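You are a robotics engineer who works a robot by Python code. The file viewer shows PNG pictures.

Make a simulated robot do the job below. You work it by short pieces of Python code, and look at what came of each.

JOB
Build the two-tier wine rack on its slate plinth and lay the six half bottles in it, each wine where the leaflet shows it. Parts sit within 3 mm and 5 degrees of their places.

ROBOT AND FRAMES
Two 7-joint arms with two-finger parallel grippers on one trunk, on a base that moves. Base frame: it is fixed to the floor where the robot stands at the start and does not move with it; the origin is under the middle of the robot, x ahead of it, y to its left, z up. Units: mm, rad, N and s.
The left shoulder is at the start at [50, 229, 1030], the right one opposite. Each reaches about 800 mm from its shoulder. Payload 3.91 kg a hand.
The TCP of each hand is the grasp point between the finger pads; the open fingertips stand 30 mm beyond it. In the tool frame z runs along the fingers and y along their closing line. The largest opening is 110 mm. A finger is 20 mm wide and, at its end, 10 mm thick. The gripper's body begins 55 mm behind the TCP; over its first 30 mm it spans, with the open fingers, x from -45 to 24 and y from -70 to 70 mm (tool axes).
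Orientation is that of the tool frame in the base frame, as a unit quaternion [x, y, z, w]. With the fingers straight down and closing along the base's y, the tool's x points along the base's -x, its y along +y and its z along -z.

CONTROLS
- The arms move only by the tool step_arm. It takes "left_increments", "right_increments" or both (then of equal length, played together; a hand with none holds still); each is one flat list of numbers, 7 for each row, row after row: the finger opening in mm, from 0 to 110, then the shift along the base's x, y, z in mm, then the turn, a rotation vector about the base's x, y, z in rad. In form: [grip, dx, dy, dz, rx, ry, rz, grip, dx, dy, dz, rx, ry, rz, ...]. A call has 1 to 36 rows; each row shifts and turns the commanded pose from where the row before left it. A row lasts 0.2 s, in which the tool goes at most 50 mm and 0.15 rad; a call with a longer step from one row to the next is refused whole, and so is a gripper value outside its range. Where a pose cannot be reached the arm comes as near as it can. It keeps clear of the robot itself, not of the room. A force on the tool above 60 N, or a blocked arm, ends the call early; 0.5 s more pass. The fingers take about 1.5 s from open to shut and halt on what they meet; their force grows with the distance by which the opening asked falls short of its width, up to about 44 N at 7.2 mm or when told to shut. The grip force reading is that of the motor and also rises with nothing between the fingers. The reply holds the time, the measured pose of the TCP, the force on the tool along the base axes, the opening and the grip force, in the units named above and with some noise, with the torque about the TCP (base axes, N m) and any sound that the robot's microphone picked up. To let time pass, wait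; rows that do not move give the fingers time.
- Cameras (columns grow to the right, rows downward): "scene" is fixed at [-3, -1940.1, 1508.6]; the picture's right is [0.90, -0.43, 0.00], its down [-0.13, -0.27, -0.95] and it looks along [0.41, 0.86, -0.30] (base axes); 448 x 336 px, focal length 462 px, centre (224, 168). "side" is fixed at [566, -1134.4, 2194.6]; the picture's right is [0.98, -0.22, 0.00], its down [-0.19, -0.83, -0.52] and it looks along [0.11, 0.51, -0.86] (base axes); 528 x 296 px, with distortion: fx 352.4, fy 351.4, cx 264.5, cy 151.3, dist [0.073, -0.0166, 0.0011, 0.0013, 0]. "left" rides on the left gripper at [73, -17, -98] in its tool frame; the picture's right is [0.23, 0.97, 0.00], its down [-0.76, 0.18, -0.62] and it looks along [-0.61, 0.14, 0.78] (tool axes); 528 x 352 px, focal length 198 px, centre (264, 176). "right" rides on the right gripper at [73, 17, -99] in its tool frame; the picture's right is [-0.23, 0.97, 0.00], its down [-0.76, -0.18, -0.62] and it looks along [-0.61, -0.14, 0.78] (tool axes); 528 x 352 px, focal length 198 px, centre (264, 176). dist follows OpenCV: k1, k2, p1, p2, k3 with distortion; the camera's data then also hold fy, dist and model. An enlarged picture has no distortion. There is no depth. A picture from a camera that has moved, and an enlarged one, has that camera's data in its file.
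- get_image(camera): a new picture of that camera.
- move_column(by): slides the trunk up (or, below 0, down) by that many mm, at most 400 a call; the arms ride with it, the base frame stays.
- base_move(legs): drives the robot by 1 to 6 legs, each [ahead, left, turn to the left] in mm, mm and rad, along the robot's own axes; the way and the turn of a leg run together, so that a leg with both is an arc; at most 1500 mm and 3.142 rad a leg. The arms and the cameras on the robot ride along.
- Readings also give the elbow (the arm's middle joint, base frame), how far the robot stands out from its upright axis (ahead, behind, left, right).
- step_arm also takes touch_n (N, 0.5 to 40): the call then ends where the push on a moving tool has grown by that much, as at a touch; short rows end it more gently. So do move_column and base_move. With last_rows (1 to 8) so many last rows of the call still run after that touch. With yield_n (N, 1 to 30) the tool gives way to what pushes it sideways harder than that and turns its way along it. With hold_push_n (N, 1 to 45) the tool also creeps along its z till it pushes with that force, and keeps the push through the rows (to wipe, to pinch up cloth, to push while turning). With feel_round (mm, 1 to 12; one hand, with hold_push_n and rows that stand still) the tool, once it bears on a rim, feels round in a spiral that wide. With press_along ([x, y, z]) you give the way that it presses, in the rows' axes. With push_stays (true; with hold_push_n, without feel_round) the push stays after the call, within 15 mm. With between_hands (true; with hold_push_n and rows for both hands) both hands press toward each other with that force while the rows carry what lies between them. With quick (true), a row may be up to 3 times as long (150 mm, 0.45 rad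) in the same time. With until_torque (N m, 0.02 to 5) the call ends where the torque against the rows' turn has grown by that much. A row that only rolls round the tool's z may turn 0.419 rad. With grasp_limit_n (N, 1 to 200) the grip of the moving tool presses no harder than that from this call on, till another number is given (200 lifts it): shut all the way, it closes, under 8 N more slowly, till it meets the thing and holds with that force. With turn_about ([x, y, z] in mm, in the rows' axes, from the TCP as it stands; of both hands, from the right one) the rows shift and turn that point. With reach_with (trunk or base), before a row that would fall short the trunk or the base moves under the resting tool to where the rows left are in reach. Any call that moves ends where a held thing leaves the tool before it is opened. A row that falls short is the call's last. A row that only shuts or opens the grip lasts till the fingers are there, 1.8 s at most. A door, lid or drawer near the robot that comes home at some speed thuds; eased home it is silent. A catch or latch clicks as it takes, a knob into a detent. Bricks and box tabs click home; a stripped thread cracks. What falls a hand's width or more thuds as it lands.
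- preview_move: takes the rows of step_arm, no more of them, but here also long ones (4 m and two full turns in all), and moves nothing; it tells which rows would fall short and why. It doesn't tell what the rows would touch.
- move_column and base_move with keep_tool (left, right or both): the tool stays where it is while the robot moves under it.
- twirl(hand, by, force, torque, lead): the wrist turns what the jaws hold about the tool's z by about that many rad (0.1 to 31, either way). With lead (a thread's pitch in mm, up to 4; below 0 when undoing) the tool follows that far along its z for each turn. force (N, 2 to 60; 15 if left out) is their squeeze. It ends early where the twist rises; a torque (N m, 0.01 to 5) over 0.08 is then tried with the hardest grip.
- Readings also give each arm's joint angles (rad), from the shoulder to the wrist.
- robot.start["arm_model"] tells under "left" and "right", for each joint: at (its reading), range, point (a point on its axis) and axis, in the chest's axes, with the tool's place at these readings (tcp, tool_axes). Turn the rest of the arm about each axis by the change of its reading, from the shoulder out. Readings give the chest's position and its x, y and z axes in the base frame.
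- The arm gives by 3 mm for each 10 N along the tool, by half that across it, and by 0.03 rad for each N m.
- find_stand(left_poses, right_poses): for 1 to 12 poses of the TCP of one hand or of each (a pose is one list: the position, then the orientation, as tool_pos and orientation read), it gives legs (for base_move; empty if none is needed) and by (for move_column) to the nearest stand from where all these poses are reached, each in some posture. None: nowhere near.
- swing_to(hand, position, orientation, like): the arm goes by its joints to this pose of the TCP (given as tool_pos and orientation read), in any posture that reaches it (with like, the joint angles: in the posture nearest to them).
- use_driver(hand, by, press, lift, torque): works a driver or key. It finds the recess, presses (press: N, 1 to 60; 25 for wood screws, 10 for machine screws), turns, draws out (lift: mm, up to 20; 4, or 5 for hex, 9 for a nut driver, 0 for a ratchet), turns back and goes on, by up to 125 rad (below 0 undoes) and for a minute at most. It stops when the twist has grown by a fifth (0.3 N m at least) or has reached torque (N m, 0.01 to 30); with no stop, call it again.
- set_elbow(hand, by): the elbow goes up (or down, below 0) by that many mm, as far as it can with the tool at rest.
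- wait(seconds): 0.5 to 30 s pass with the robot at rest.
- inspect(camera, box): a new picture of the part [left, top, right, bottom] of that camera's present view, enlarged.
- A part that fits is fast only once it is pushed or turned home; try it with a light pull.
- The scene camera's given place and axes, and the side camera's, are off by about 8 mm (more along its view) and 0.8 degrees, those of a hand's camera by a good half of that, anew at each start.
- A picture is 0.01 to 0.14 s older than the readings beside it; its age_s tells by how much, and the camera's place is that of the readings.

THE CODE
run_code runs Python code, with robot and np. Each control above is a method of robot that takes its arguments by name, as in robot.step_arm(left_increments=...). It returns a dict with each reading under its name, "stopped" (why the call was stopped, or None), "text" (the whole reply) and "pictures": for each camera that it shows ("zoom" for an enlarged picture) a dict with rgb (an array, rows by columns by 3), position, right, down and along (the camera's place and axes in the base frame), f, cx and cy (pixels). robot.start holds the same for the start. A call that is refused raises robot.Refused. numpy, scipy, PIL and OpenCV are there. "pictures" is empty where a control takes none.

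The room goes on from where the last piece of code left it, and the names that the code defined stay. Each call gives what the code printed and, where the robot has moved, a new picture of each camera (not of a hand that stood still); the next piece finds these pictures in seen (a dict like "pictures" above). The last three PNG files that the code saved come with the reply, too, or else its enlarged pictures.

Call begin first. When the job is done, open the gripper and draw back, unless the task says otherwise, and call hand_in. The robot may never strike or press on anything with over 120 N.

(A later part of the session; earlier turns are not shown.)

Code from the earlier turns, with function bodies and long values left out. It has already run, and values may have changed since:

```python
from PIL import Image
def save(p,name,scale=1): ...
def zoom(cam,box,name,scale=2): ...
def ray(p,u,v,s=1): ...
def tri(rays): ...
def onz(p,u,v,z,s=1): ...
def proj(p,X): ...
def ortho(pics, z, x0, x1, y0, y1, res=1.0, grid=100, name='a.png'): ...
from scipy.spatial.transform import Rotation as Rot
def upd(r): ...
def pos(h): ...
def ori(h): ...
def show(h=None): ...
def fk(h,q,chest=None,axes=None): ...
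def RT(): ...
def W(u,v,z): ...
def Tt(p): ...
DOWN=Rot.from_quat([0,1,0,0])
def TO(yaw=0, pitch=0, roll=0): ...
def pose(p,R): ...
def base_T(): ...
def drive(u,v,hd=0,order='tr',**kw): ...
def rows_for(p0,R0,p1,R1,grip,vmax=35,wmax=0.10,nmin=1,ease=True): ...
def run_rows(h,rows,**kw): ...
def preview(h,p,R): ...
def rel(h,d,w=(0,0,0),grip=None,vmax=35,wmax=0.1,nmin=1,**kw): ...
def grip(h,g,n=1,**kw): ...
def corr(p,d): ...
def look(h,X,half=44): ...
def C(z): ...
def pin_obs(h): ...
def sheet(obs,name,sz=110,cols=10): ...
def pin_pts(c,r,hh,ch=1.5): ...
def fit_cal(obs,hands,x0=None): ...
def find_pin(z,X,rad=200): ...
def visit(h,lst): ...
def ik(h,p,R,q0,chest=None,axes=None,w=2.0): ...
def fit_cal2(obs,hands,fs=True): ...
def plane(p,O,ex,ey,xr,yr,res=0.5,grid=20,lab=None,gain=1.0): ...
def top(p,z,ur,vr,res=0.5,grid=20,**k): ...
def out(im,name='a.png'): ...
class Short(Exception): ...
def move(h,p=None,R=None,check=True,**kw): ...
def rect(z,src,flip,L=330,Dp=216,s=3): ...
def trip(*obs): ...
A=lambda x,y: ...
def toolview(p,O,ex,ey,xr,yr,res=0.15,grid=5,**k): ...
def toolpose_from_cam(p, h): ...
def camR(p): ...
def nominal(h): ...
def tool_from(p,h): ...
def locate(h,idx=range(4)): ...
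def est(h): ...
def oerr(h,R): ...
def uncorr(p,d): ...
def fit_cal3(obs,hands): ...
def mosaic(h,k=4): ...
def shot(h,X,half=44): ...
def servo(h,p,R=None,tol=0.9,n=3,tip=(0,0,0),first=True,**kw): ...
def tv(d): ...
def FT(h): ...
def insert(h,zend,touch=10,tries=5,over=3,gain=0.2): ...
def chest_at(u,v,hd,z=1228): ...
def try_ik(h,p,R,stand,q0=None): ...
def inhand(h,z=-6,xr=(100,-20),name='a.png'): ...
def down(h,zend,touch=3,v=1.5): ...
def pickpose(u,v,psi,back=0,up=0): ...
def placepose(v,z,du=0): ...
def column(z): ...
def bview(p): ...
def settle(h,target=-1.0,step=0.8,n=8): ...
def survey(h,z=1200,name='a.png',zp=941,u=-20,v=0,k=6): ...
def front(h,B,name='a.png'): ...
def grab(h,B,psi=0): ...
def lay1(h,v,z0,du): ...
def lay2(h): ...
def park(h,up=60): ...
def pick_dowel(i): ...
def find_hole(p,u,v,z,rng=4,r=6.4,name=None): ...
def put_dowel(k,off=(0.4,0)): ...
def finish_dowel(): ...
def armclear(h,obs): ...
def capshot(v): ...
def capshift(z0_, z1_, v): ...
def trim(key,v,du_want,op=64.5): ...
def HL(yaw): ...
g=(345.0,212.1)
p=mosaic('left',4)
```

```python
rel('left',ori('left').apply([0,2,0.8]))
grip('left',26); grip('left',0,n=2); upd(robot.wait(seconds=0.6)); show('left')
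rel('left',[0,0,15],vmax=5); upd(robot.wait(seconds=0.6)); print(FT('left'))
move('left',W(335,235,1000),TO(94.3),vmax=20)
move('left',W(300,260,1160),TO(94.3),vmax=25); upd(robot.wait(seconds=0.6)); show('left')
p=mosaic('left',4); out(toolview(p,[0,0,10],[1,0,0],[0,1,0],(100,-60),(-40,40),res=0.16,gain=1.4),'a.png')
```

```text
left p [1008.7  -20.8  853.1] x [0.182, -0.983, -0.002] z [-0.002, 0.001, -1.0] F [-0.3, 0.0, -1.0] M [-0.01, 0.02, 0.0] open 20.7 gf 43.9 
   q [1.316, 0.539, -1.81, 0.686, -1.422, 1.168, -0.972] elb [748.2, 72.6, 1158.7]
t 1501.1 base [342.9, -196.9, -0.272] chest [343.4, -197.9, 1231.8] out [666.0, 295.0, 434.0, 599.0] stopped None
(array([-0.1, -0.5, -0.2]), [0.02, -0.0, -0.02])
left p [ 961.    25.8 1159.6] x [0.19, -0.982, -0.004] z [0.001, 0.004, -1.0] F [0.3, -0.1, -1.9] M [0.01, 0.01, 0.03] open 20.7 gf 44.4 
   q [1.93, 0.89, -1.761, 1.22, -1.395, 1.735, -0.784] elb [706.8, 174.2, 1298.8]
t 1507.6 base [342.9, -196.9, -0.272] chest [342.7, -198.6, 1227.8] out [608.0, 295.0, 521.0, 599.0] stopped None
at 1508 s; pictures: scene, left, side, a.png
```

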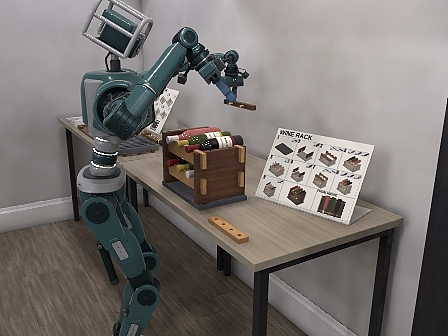

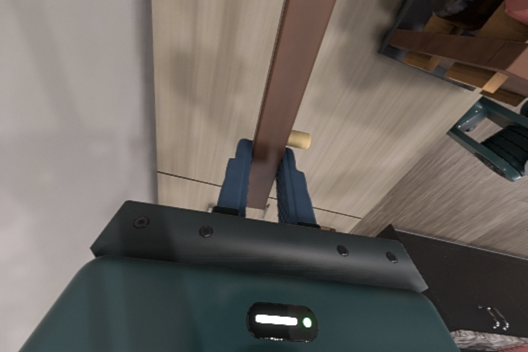

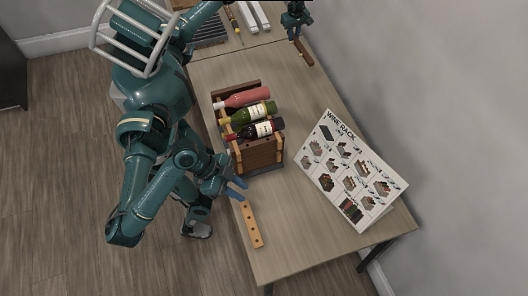

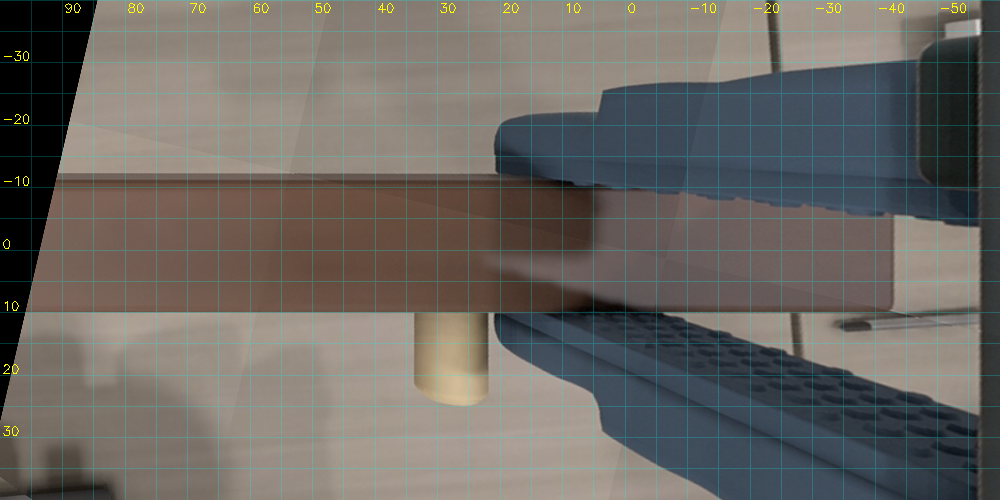

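```python
u,v,hd=base_T(); d=Rot.from_euler('z',hd,degrees=True).apply([500,200,0])
move('left',W(u+d[0],v+d[1],1230),TO(hd+20),vmax=30); show('left')
drive(-420,250,0,order='tr')
move('left',W(110,400,1130),TO(10),vmax=30)
print(preview('left',W(85,330,1070),HL(8)))
move('left',W(85,330,1070),HL(8),vmax=25,wmax=0.08); servo('left',W(85,330,1070),HL(8),first=False); show('left')
tp,tR=est('left'); cc=tp+tR.apply([66,0,21.5]); print('cap centre',Tt(cc))
```

```text
left p [ 876.5 -138.2 1229.9] x [-0.997, -0.078, 0.004] z [-0.004, 0.004, -1.0] F [-1.1, 0.4, -0.7] M [0.0, -0.05, -0.01] open 20.7 gf 44.2 
   q [2.025, 0.637, -1.644, 1.419, -1.236, 1.822, -1.979] elb [725.8, 104.4, 1340.8]
t 1511.6 base [342.9, -196.9, -0.272] chest [342.6, -198.5, 1227.9] out [547.0, 295.0, 462.0, 599.0] stopped None
base [-421.5  250.5   -0.2] None
every row is in reach
servo left [  84.9  329.8 1070.1] tip err [-0.1 -0.2  0.1] rot err mrad [ 4.  -4.4 -0.1]
left p [ 737.2   69.7 1069.8] x [-0.968, -0.251, -0.005] z [0.251, -0.968, -0.004] F [-0.7, -0.2, -0.9] M [0.03, -0.02, 0.01] open 20.7 gf 44.0 
   q [0.7, 0.705, -0.785, 1.578, -0.724, 0.855, -2.998] elb [413.9, 373.3, 1049.7]
t 1521.6 base [243.8, -67.6, 0.111] chest [244.3, -67.9, 1228.7] out [542.0, 295.0, 494.0, 599.0] stopped None
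cap centre [  22.6  299.4 1069.7]
at 1522 s; pictures: scene, right, left, side
```

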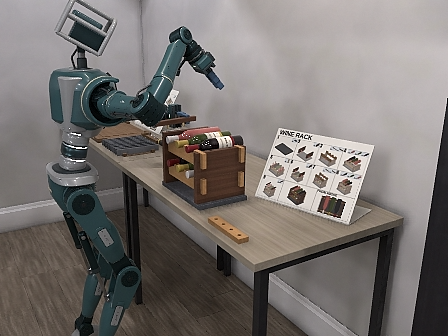

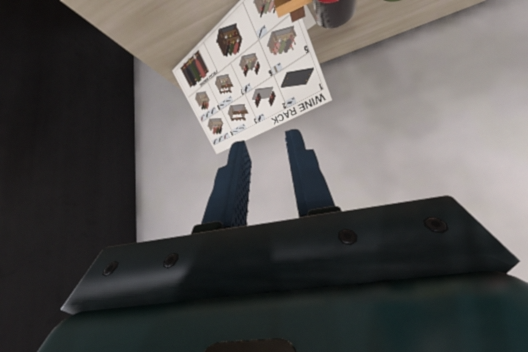

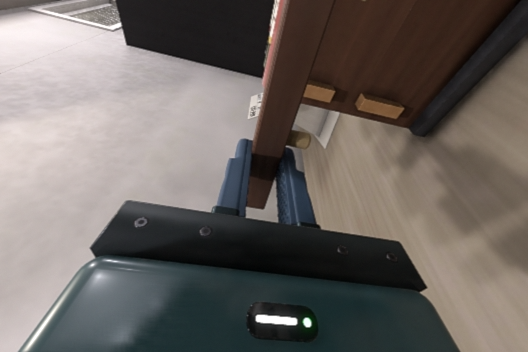

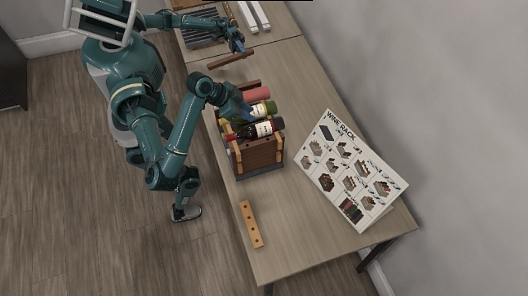

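```python
move('right',W(22.6,299.4,1270),TO(8,0),grip=70)
servo('right',W(22.6,299.4,1180),TO(8,0)); show('right')
tp,tR=est('left'); cc=tp+tR.apply([66,0,21.5]); print('cap centre',Tt(cc))
p=mosaic('right',4); dz=p['tool'][0][2]-(cc[2]+11)
out(toolview(p,[0,0,dz],[1,0,0],[0,1,0],(110,-130),(-40,40),res=0.18,gain=1.4),'a.png'); print(dz,Tt(p['tool'][0]))
```

```text
off by [ 1.7 -1.  -3. ] 0.38 deg
  off by [-3.2  1.4  1.8] 0.38 deg
servo right [  23.1  299.5 1180.3] tip err [0.5 0.1 0.3] rot err mrad [-5.4  0.5  1.4]
right p [ 679.9   32.2 1180. ] x [-0.967, -0.254, 0.001] z [0.001, -0.006, -1.0] F [0.9, -0.4, 0.6] M [-0.02, 0.01, 0.0] open 70.2 gf 0.1 
   q [1.923, 0.065, -1.587, 1.333, -1.23, 1.663, -2.002] elb [605.9, -257.7, 1337.5]
t 1528.8 base [243.8, -67.6, 0.111] chest [244.3, -67.3, 1230.8] out [542.0, 295.0, 494.0, 295.0] stopped None
cap centre [  22.6  299.5 1069.6]
99.95198271723302 [  23.1  299.2 1180.6]
at 1529 s; pictures: scene, right, side, a.png
```

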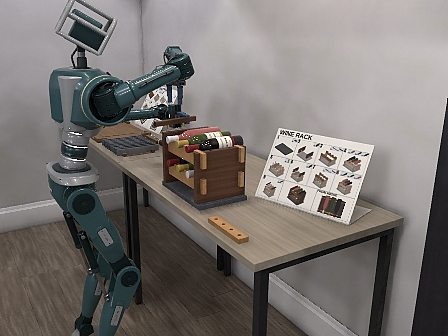

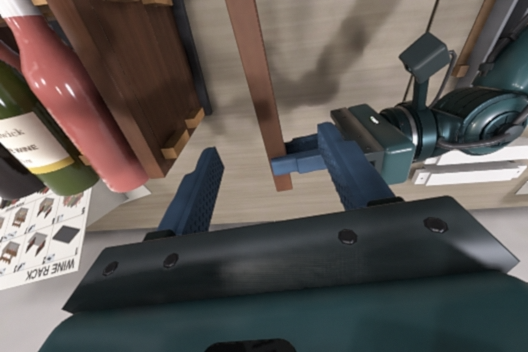

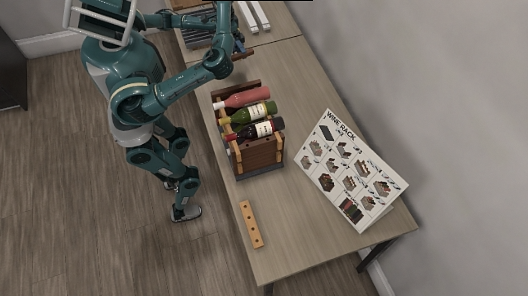

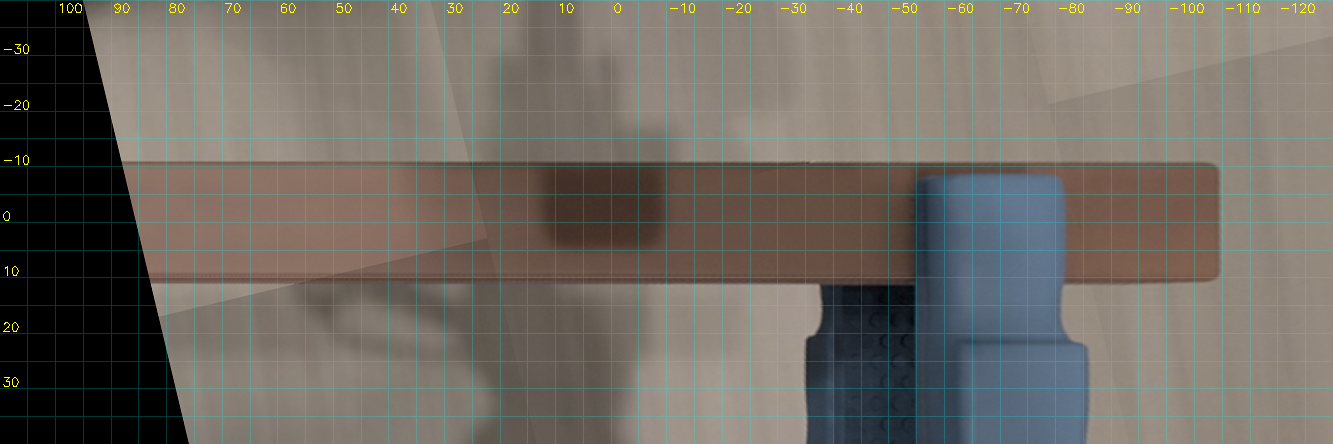

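```python
servo('right',W(22.9,299.2,1128),TO(8,0),grip=50,vmax=15)
down('right',1093.5,touch=3,v=4)
servo('right',W(22.9,299.2,1093.3),TO(8,0),first=False)
p=mosaic('right',4); out(toolview(p,[0,0,12],[1,0,0],[0,1,0],(90,-60),(-40,40),res=0.16,gain=1.4),'a.png')
grip('right',27,n=2); print(FT('right'))
grip('right',0,n=2); upd(robot.wait(seconds=0.8)); show('right'); show('left')
```

```text
servo right [  23.3  299.8 1128.8] tip err [0.4 0.6 0.8] rot err mrad [ 2.2 -3.5  0.3]
 at [  22.8  298.7 1092.3] F (array([-0.1,  0.7,  0.8]), [-0.02, 0.0, 0.03]) (array([0.3, 0.4, 0.1]), [0.01, 0.04, -0.01])
servo right [  23.1  299.  1094.7] tip err [ 0.2 -0.2  1.4] rot err mrad [ 2.6 -3.7  0.8]
(array([-0. ,  1.5,  0.7]), [0.0, 0.01, 0.0])
right p [ 679.7   31.8 1094.1] x [-0.968, -0.25, -0.004] z [0.004, 0.001, -1.0] F [0.4, -2.2, 0.8] M [-0.09, 0.02, -0.04] open 20.9 gf 44.0 
   q [1.787, 0.087, -1.672, 1.438, -1.349, 1.518, -1.95] elb [621.5, -262.5, 1294.2]
t 1542.6 base [243.8, -67.6, 0.111] chest [244.3, -67.4, 1230.8] out [542.0, 295.0, 494.0, 295.0] stopped None
left p [ 736.6   70.1 1070.3] x [-0.968, -0.251, -0.005] z [0.251, -0.968, -0.004] F [-0.3, 0.8, 0.6] M [0.02, -0.07, -0.02] open 20.7 gf 43.4 
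   q [0.696, 0.705, -0.784, 1.573, -0.723, 0.86, -3.005] elb [412.8, 372.4, 1051.5]
t 1542.6 base [243.8, -67.6, 0.111] chest [244.3, -67.4, 1230.8] out [542.0, 295.0, 494.0, 295.0] stopped None
at 1543 s; pictures: scene, right, side, a.png
```

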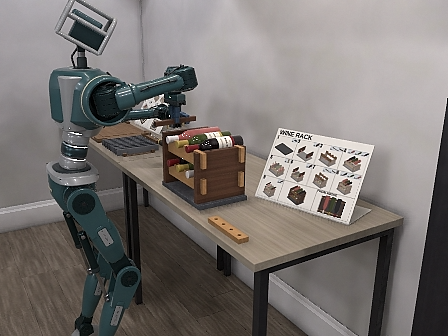

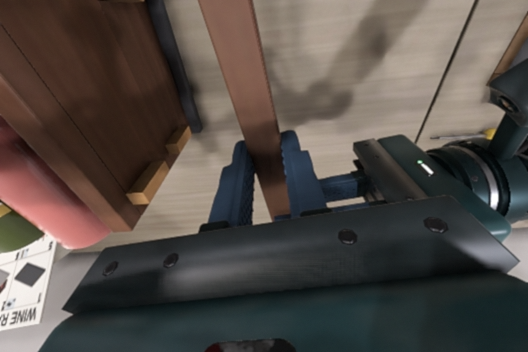

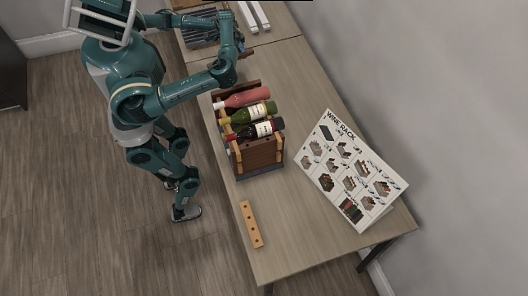

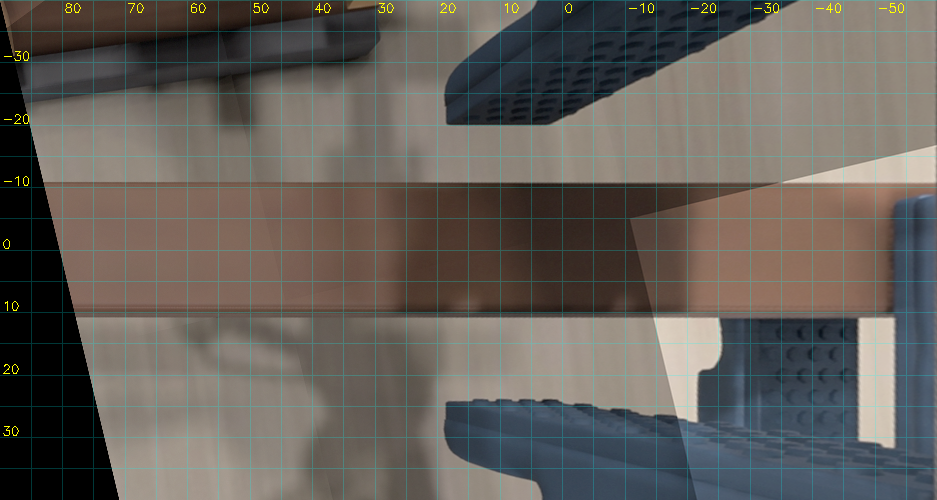

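```python
grip('left',46,n=2); upd(robot.wait(seconds=0.5)); print(FT('right'))
rel('left',ori('left').apply([0,0,-70]),vmax=15)
move('left',W(22.9+20*np.cos(.14)-130*np.sin(.14),299.2+130*np.cos(.14)+20*np.sin(.14),1068),HL(8),grip=110); upd(robot.wait(seconds=0.8)); show('left'); show('right')
p=mosaic('left',6); tp,tR=est('right')
p2=dict(p); p2['tool']=(tp,tR)
out(toolview(p2,[0,11,0],[1,0,0],[0,0,1],(-125,125),(-10,70),res=0.17,gain=1.4),'a.png'); print(tR.inv().apply(p['position']-tp))
```

```text
(array([-0.2, -0.4,  1. ]), [-0.07, -0.06, 0.02])
  off by [-2.5  2.2  0.4] 0.14 deg
left p [ 665.6  162.7 1067.2] x [-0.969, -0.248, 0.001] z [0.248, -0.969, -0.0] F [1.4, 0.3, 0.5] M [0.03, 0.0, -0.02] open 109.7 gf 0.0 
   q [0.281, 0.782, -0.251, 1.733, -0.833, 1.143, -2.909] elb [324.0, 389.0, 1016.8]
t 1547.6 base [243.8, -67.6, 0.111] chest [244.9, -68.0, 1227.9] out [491.0, 295.0, 514.0, 295.0] stopped None
right p [ 679.7   32.2 1093.9] x [-0.968, -0.252, -0.004] z [0.004, 0.002, -1.0] F [-0.4, -0.2, 0.7] M [0.01, 0.02, 0.02] open 20.9 gf 44.6 
   q [1.806, 0.086, -1.688, 1.436, -1.328, 1.506, -1.957] elb [621.1, -263.4, 1297.5]
t 1547.6 base [243.8, -67.6, 0.111] chest [244.9, -68.0, 1227.9] out [491.0, 295.0, 514.0, 295.0] stopped None
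[ 63.4 236.    7.4]
at 1548 s; pictures: scene, left, side, a.png
```

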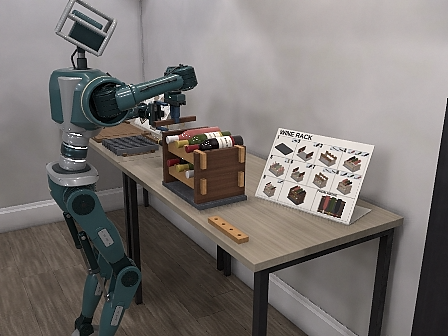

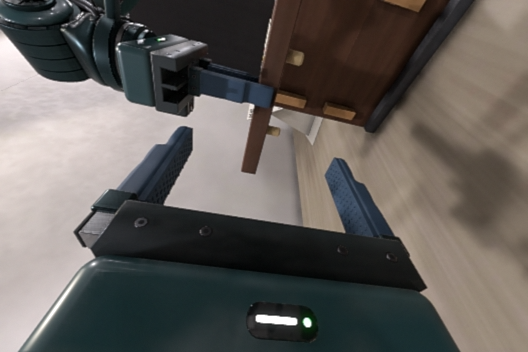

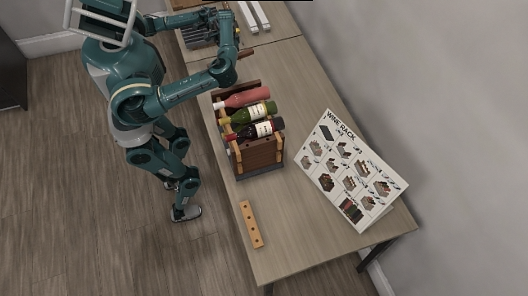

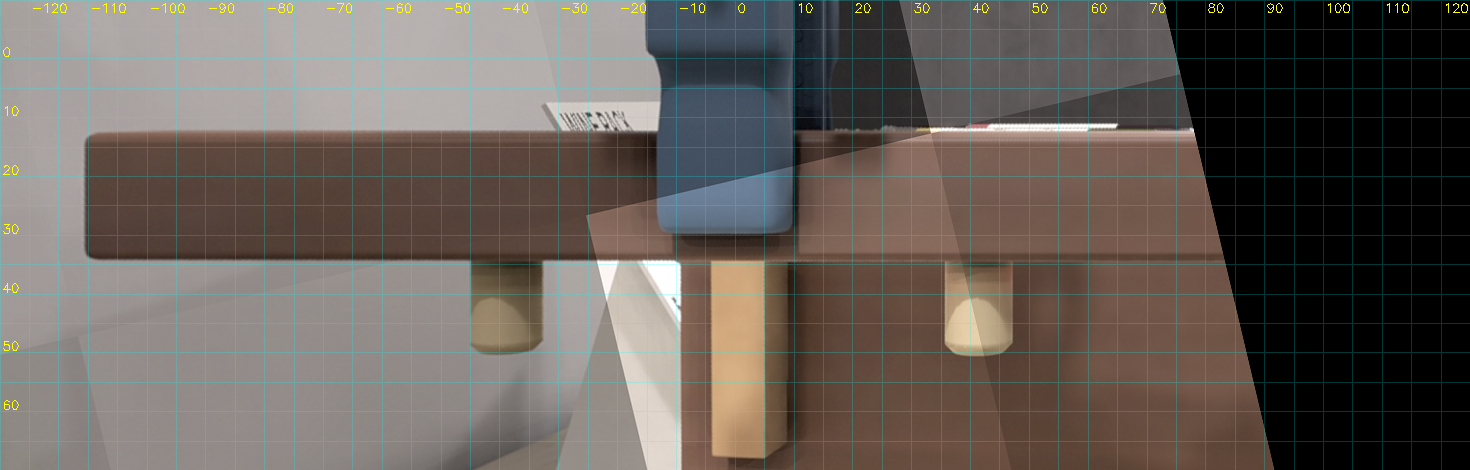

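```python
rel('right',[0,0,100],vmax=25)
move('right',W(10,-192,1195),TO(0,0),vmax=30)
servo('right',W(15,-192,1140),TO(0,0),vmax=20); show('right')
p=mosaic('right',6); out(top(p,1043,(-110,130),(-200,-100),0.2,10,gain=1.4),'a.png')
for u_ in (-42,42): print(find_hole(p,u_,-139.3,1043))
print(Tt(p['position']),Tt(p['tool'][0]),Tt(est('right')[0]))
out(toolview(p,[0,0,13.5],[1,0,0],[0,1,0],(90,-60),(-40,40),res=0.16,gain=1.4),'b.png')
```

```text
off by [ 3.5  0.  -1.6] 0.22 deg
servo right [  14.6 -191.6 1140.3] tip err [-0.4  0.4  0.3] rot err mrad [ 3.3  1.5 -1.6]
right p [ 727.5 -456.2 1140.5] x [-0.994, -0.112, 0.002] z [-0.002, 0.002, -1.0] F [0.0, -0.2, -1.0] M [0.02, -0.02, -0.02] open 20.9 gf 44.1 
   q [1.866, 1.269, -1.62, 1.599, -1.471, 1.801, -2.803] elb [456.0, -565.9, 1258.5]
t 1556.6 base [243.8, -67.6, 0.111] chest [242.6, -67.1, 1227.6] out [483.0, 295.0, 514.0, 576.0] stopped None
(array([ -43.5, -140.5]), 0.73)
(array([  39.8, -140.1]), 0.84)
[ -56.2 -178.1 1234. ] [  14.6 -192.2 1140. ] [  14.6 -191.6 1140.3]
at 1557 s; pictures: scene, right, side, a.png, b.png
```

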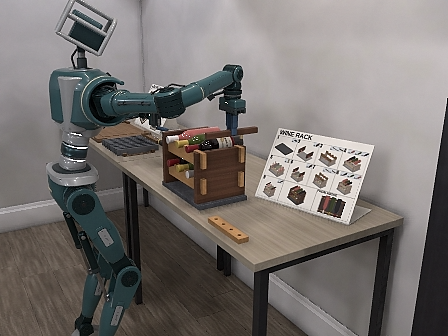

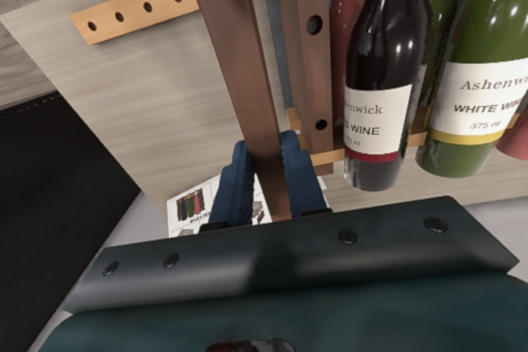

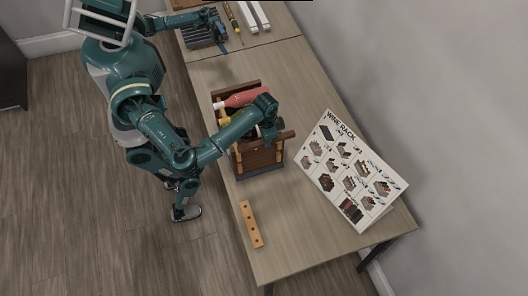

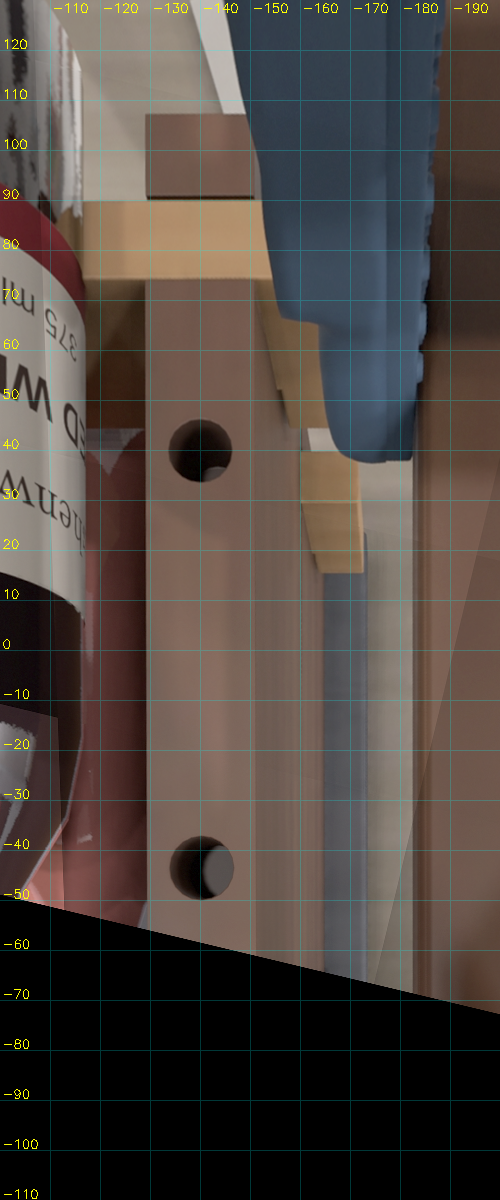

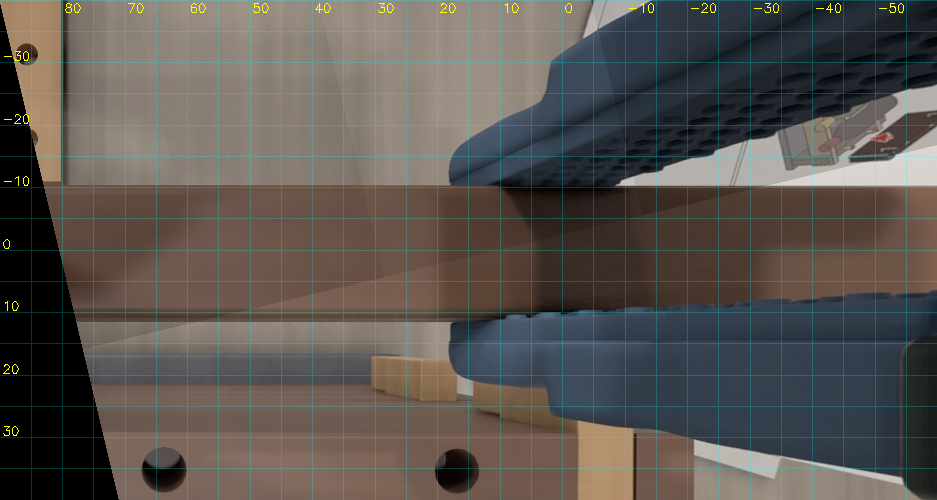

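```python
move('right',W(-3.4,-139.3,1140),TO(0.2,0),vmax=15)
servo('right',W(-3.4,-139.3,1102),TO(0.2,0),vmax=10,tol=0.7)
RL=RT()*Rot.from_euler('x',-50,degrees=True)*DOWN
move('left',W(25,400,1230),RL,vmax=30)
move('left',W(20,20,1225),RL,vmax=30); upd(robot.wait(seconds=0.8)); show('left')
p=mosaic('left',6); out(plane(p,[0,-140,0],[1,0,0],[0,0,1],(125,-90),(1105,1020),0.15,5,gain=1.5),'a.png'); print(Tt(p['position']))
p=mosaic('right',4); out(toolview(p,[0,0,13.5],[1,0,0],[0,1,0],(90,-60),(-40,40),res=0.16,gain=1.4),'b.png'); show('right'); print(Tt(est('right')[0]))
```

```text
off by [-4.   1.6 -2.5] 0.27 deg
servo right [  -2.  -139.5 1102.8] tip err [ 1.4 -0.2  0.8] rot err mrad [ 1.6 -1.2  3.9]
left p [ 709.8 -246.9 1227.2] x [-0.994, -0.112, -0.003] z [0.087, -0.762, -0.641] F [-0.1, -0.9, -0.3] M [0.02, 0.0, -0.03] open 109.7 gf 0.0 
   q [1.501, -0.14, -1.04, 1.253, -1.618, 1.206, -1.817] elb [575.5, 140.3, 1214.9]
t 1569.0 base [243.8, -67.6, 0.111] chest [243.4, -68.1, 1223.1] out [488.0, 295.0, 295.0, 583.0] stopped None
[ -60.4   86.  1306.5]
right p [ 704.6 -406.2 1103. ] x [-0.993, -0.122, -0.002] z [0.002, 0.002, -1.0] F [-0.2, -0.4, -1.3] M [0.0, 0.01, 0.0] open 20.9 gf 44.0 
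   q [1.871, 1.283, -1.714, 1.806, -1.452, 1.691, -2.627] elb [455.0, -567.2, 1251.2]
t 1569.0 base [243.8, -67.6, 0.111] chest [243.4, -68.1, 1223.1] out [488.0, 295.0, 295.0, 583.0] stopped None
[  -2.  -139.6 1102.8]
at 1569 s; pictures: scene, right, left, side, a.png, b.png
```

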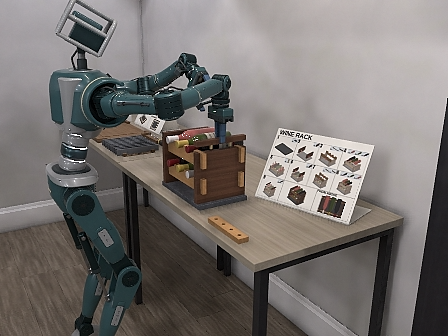

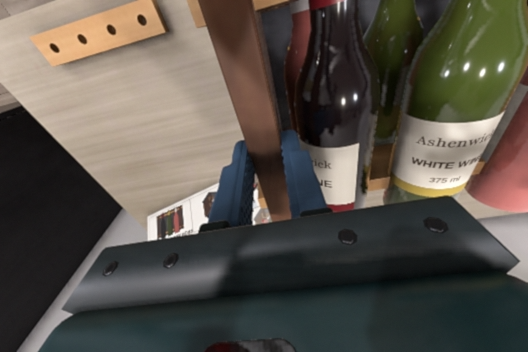

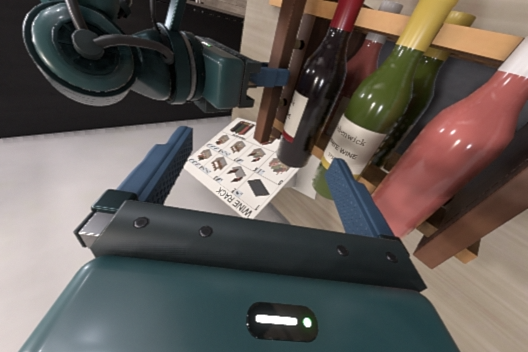

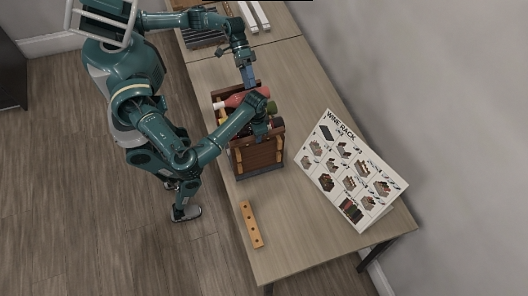

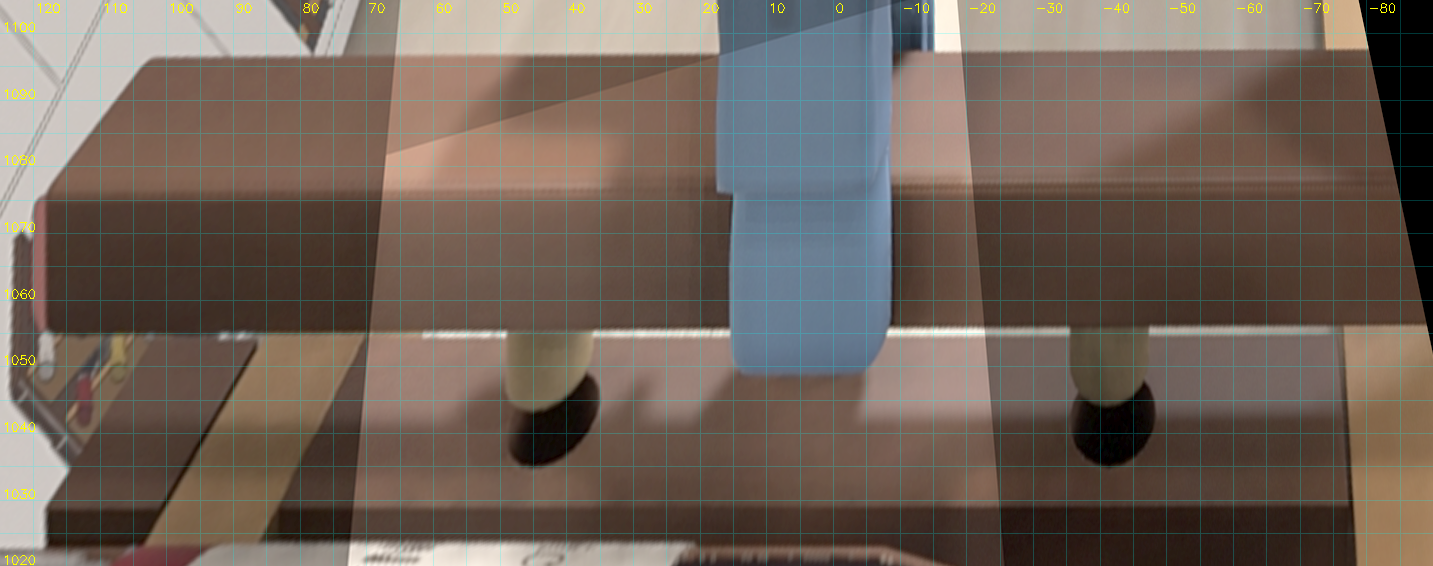

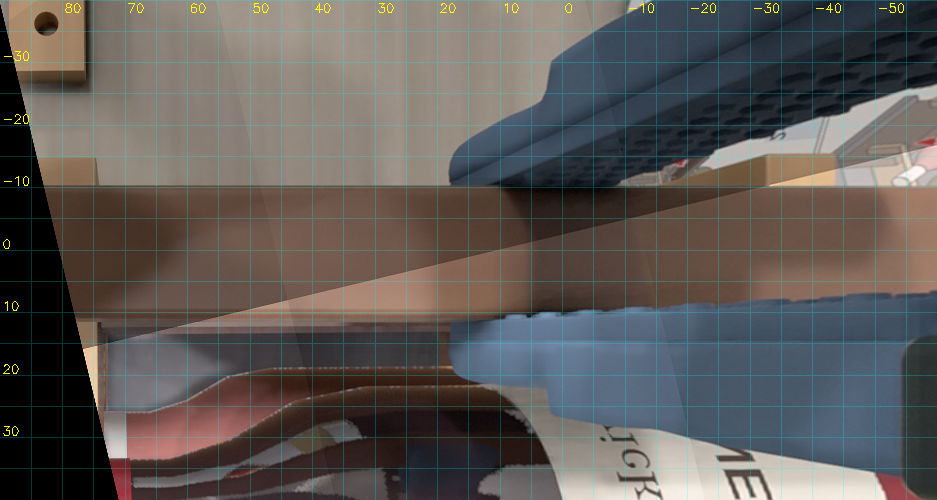

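```python
rel('right',tv([-0.7,0.1,0])); upd(robot.wait(seconds=0.5)); print(Tt(est('right')[0]))
st=down('right',1086,touch=5,v=1.5); print(st)
p=mosaic('left',6); out(plane(p,[0,-140,0],[1,0,0],[0,0,1],(125,-90),(1105,1020),0.15,5,gain=1.5),'a.png')
```

```text
[  -2.3 -140.3 1103.4]
 at [  -2.5 -140.  1086.6] F (array([1. , 2.6, 1.7]), [0.09, -0.0, -0.09]) (array([1.6, 1.8, 0.8]), [0.11, -0.02, -0.1])
None
at 1573 s; pictures: scene, right, side, a.png
```

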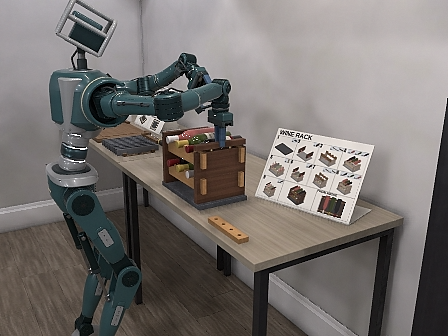

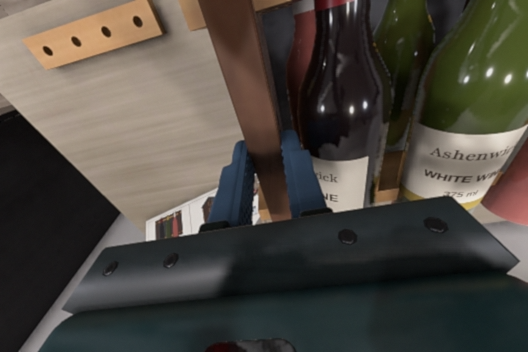

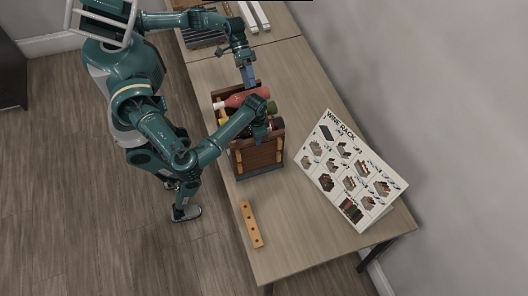

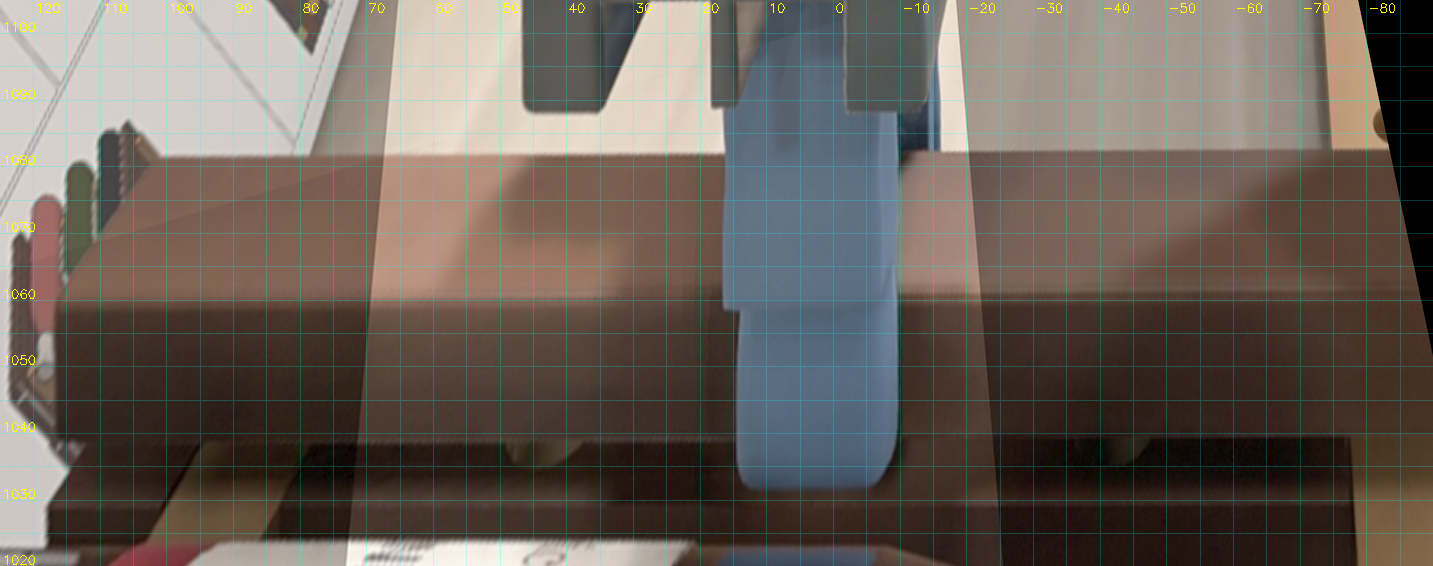

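```python
rel('right',tv([0.3,0.4,0]),[0,0,-0.002])
st=down('right',1070,touch=15,v=1.0); print(st)
p=mosaic('left',6); out(plane(p,[0,-129,0],[1,0,0],[0,0,1],(125,-90),(1105,1020),0.15,5,gain=1.8),'a.png')
```

```text
STOPPED stopped in row 16 (right hand): the force on the tool changed by as much as was asked; the commanded pose now lies on the row's line, as far along as the tool got
 at [  -2.5 -139.7 1078.7] F (array([ 0.5, -0.1,  1.4]), [0.01, -0.1, -0.05]) (array([-0.3, -0.1, -0.8]), [0.04, -0.06, 0.03])
stopped in row 16 (right hand): the force on the tool changed by as much as was asked; the commanded pose now lies on the row's line, as far along as the tool got
at 1578 s; pictures: scene, right, side, a.png
```

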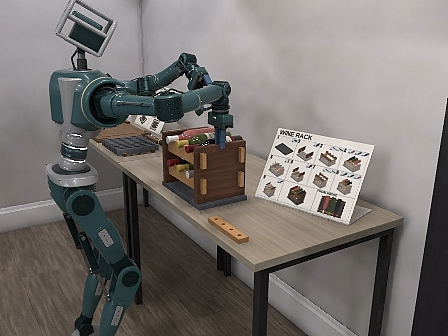

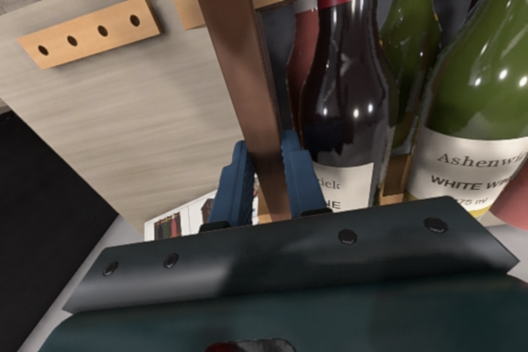

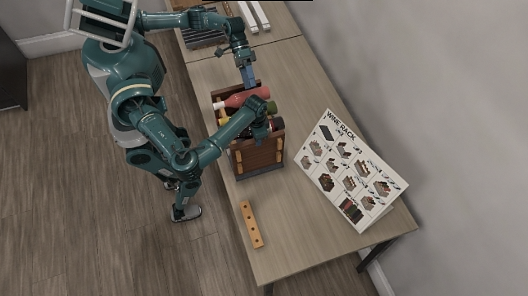

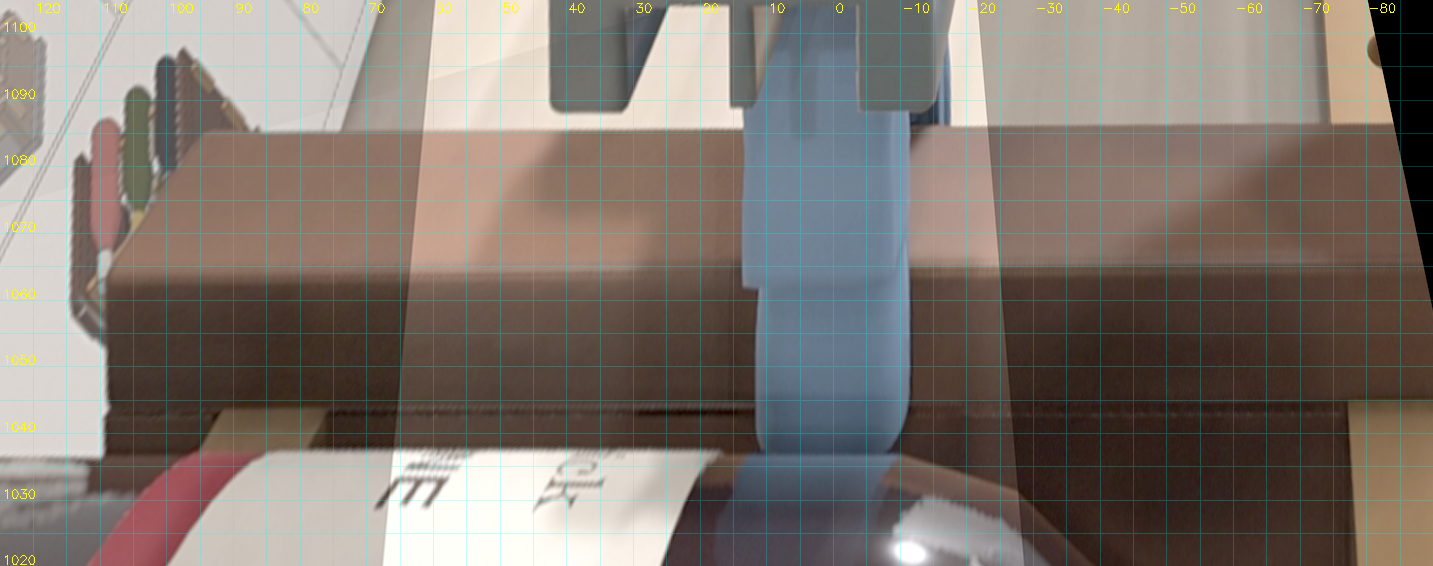

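```python
rel('right',[0,0,-1.5],vmax=0.75); upd(robot.wait(seconds=0.5)); print(FT('right'))
grip('right',27,n=2); upd(robot.wait(seconds=0.5)); print(FT('right'))
rel('right',[0,0,38],vmax=4,touch_n=4); print(FT('right'))
rel('right',[0,0,90],vmax=25); upd(robot.wait(seconds=0.5))
p=mosaic('left',6); out(plane(p,[0,-129,0],[1,0,0],[0,0,1],(125,-90),(1105,1020),0.15,5,gain=1.8),'a.png')
z=look('scene',W(0,-140,960),60); save(z,'b.png',2); show('right')
```

```text
(array([-0.2, -0.5,  3.2]), [0.01, -0.01, 0.01])
(array([ 0.5,  1.2, -1.1]), [-0.02, 0.02, -0.01])
(array([-0.7,  0.5,  0.6]), [0.02, 0.01, 0.0])
right p [ 704.  -407.6 1204. ] x [-0.993, -0.12, 0.002] z [-0.002, -0.004, -1.0] F [0.0, 0.7, -0.4] M [-0.01, 0.01, 0.0] open 26.6 gf 0.1 
   q [1.988, 1.194, -1.557, 1.677, -1.368, 1.955, -2.628] elb [469.0, -557.3, 1277.8]
t 1585.4 base [243.8, -67.6, 0.111] chest [243.4, -68.1, 1223.1] out [488.0, 295.0, 295.0, 570.0] stopped None
at 1585 s; pictures: scene, right, side, a.png, b.png
```

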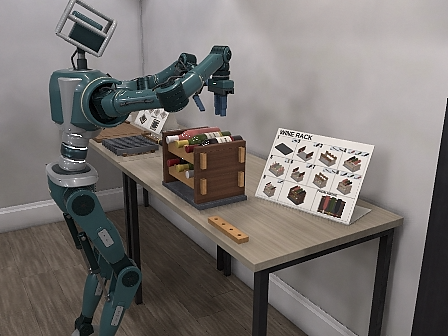

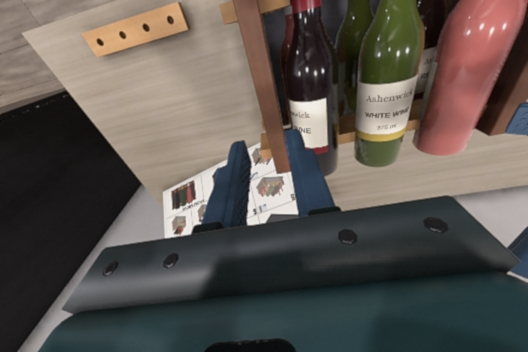

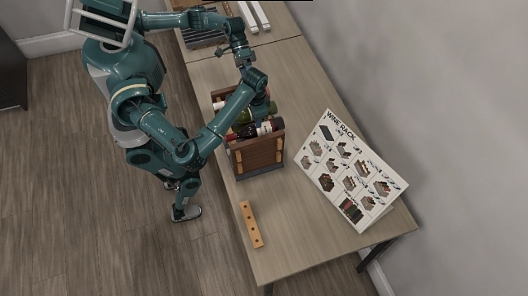

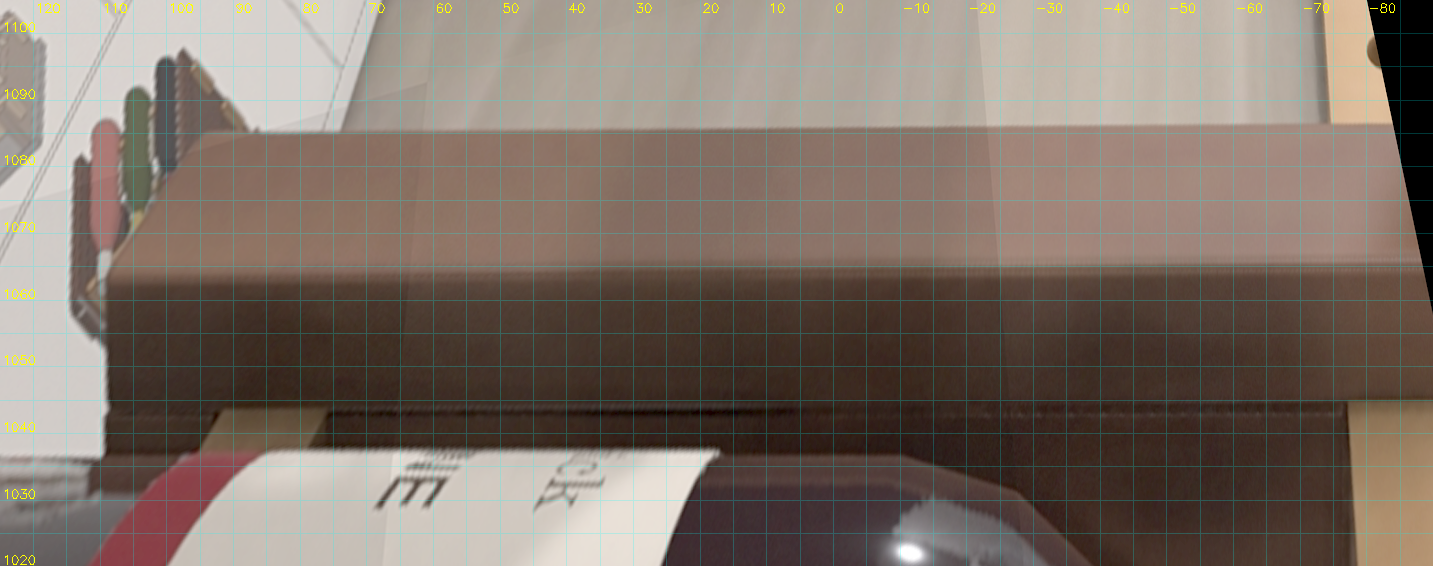

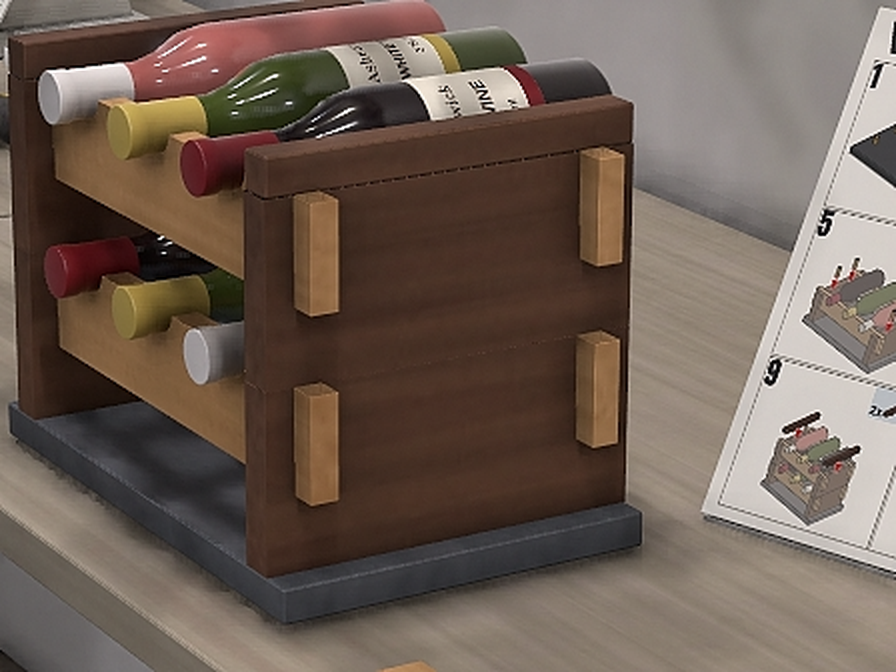

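```python
move('left',W(25,400,1260),RL,vmax=30); park('left',60)
move('right',W(-45,-14,1270),TO(0,-5),grip=110,vmax=30); upd(robot.wait(seconds=0.8))
p=mosaic('right',6); out(top(p,1043,(-140,150),(-190,190),0.3,10,gain=1.4),'a.png'); print(Tt(p['position']))
move('right',W(60,-330,1130),TO(-10,25),vmax=30); upd(robot.wait(seconds=0.8))
p=mosaic('right',4); im=np.asarray(p['rgb']).astype(np.uint8)[::-1,::-1]; Image.fromarray(im).resize((im.shape[1]*3//4,im.shape[0]*3//4),Image.LANCZOS).save('b.png'); show('right')
```

```text
off by [-0.3 -3.5 -0.8] 0.17 deg
[-107.1   -1.2 1370.5]
right p [ 787.4 -587.2 1128.4] x [-0.903, 0.057, -0.426] z [0.424, -0.031, -0.905] F [-0.7, 0.3, 0.5] M [-0.01, -0.01, 0.01] open 110.1 gf 0.1 
   q [2.04, 1.438, -1.885, 1.417, -1.6, 1.297, -2.99] elb [408.7, -587.5, 1252.2]
t 1598.3 base [243.8, -67.6, 0.111] chest [244.5, -67.6, 1230.4] out [513.0, 295.0, 601.0, 647.0] stopped None
at 1598 s; pictures: scene, right, left, side, a.png, b.png
```

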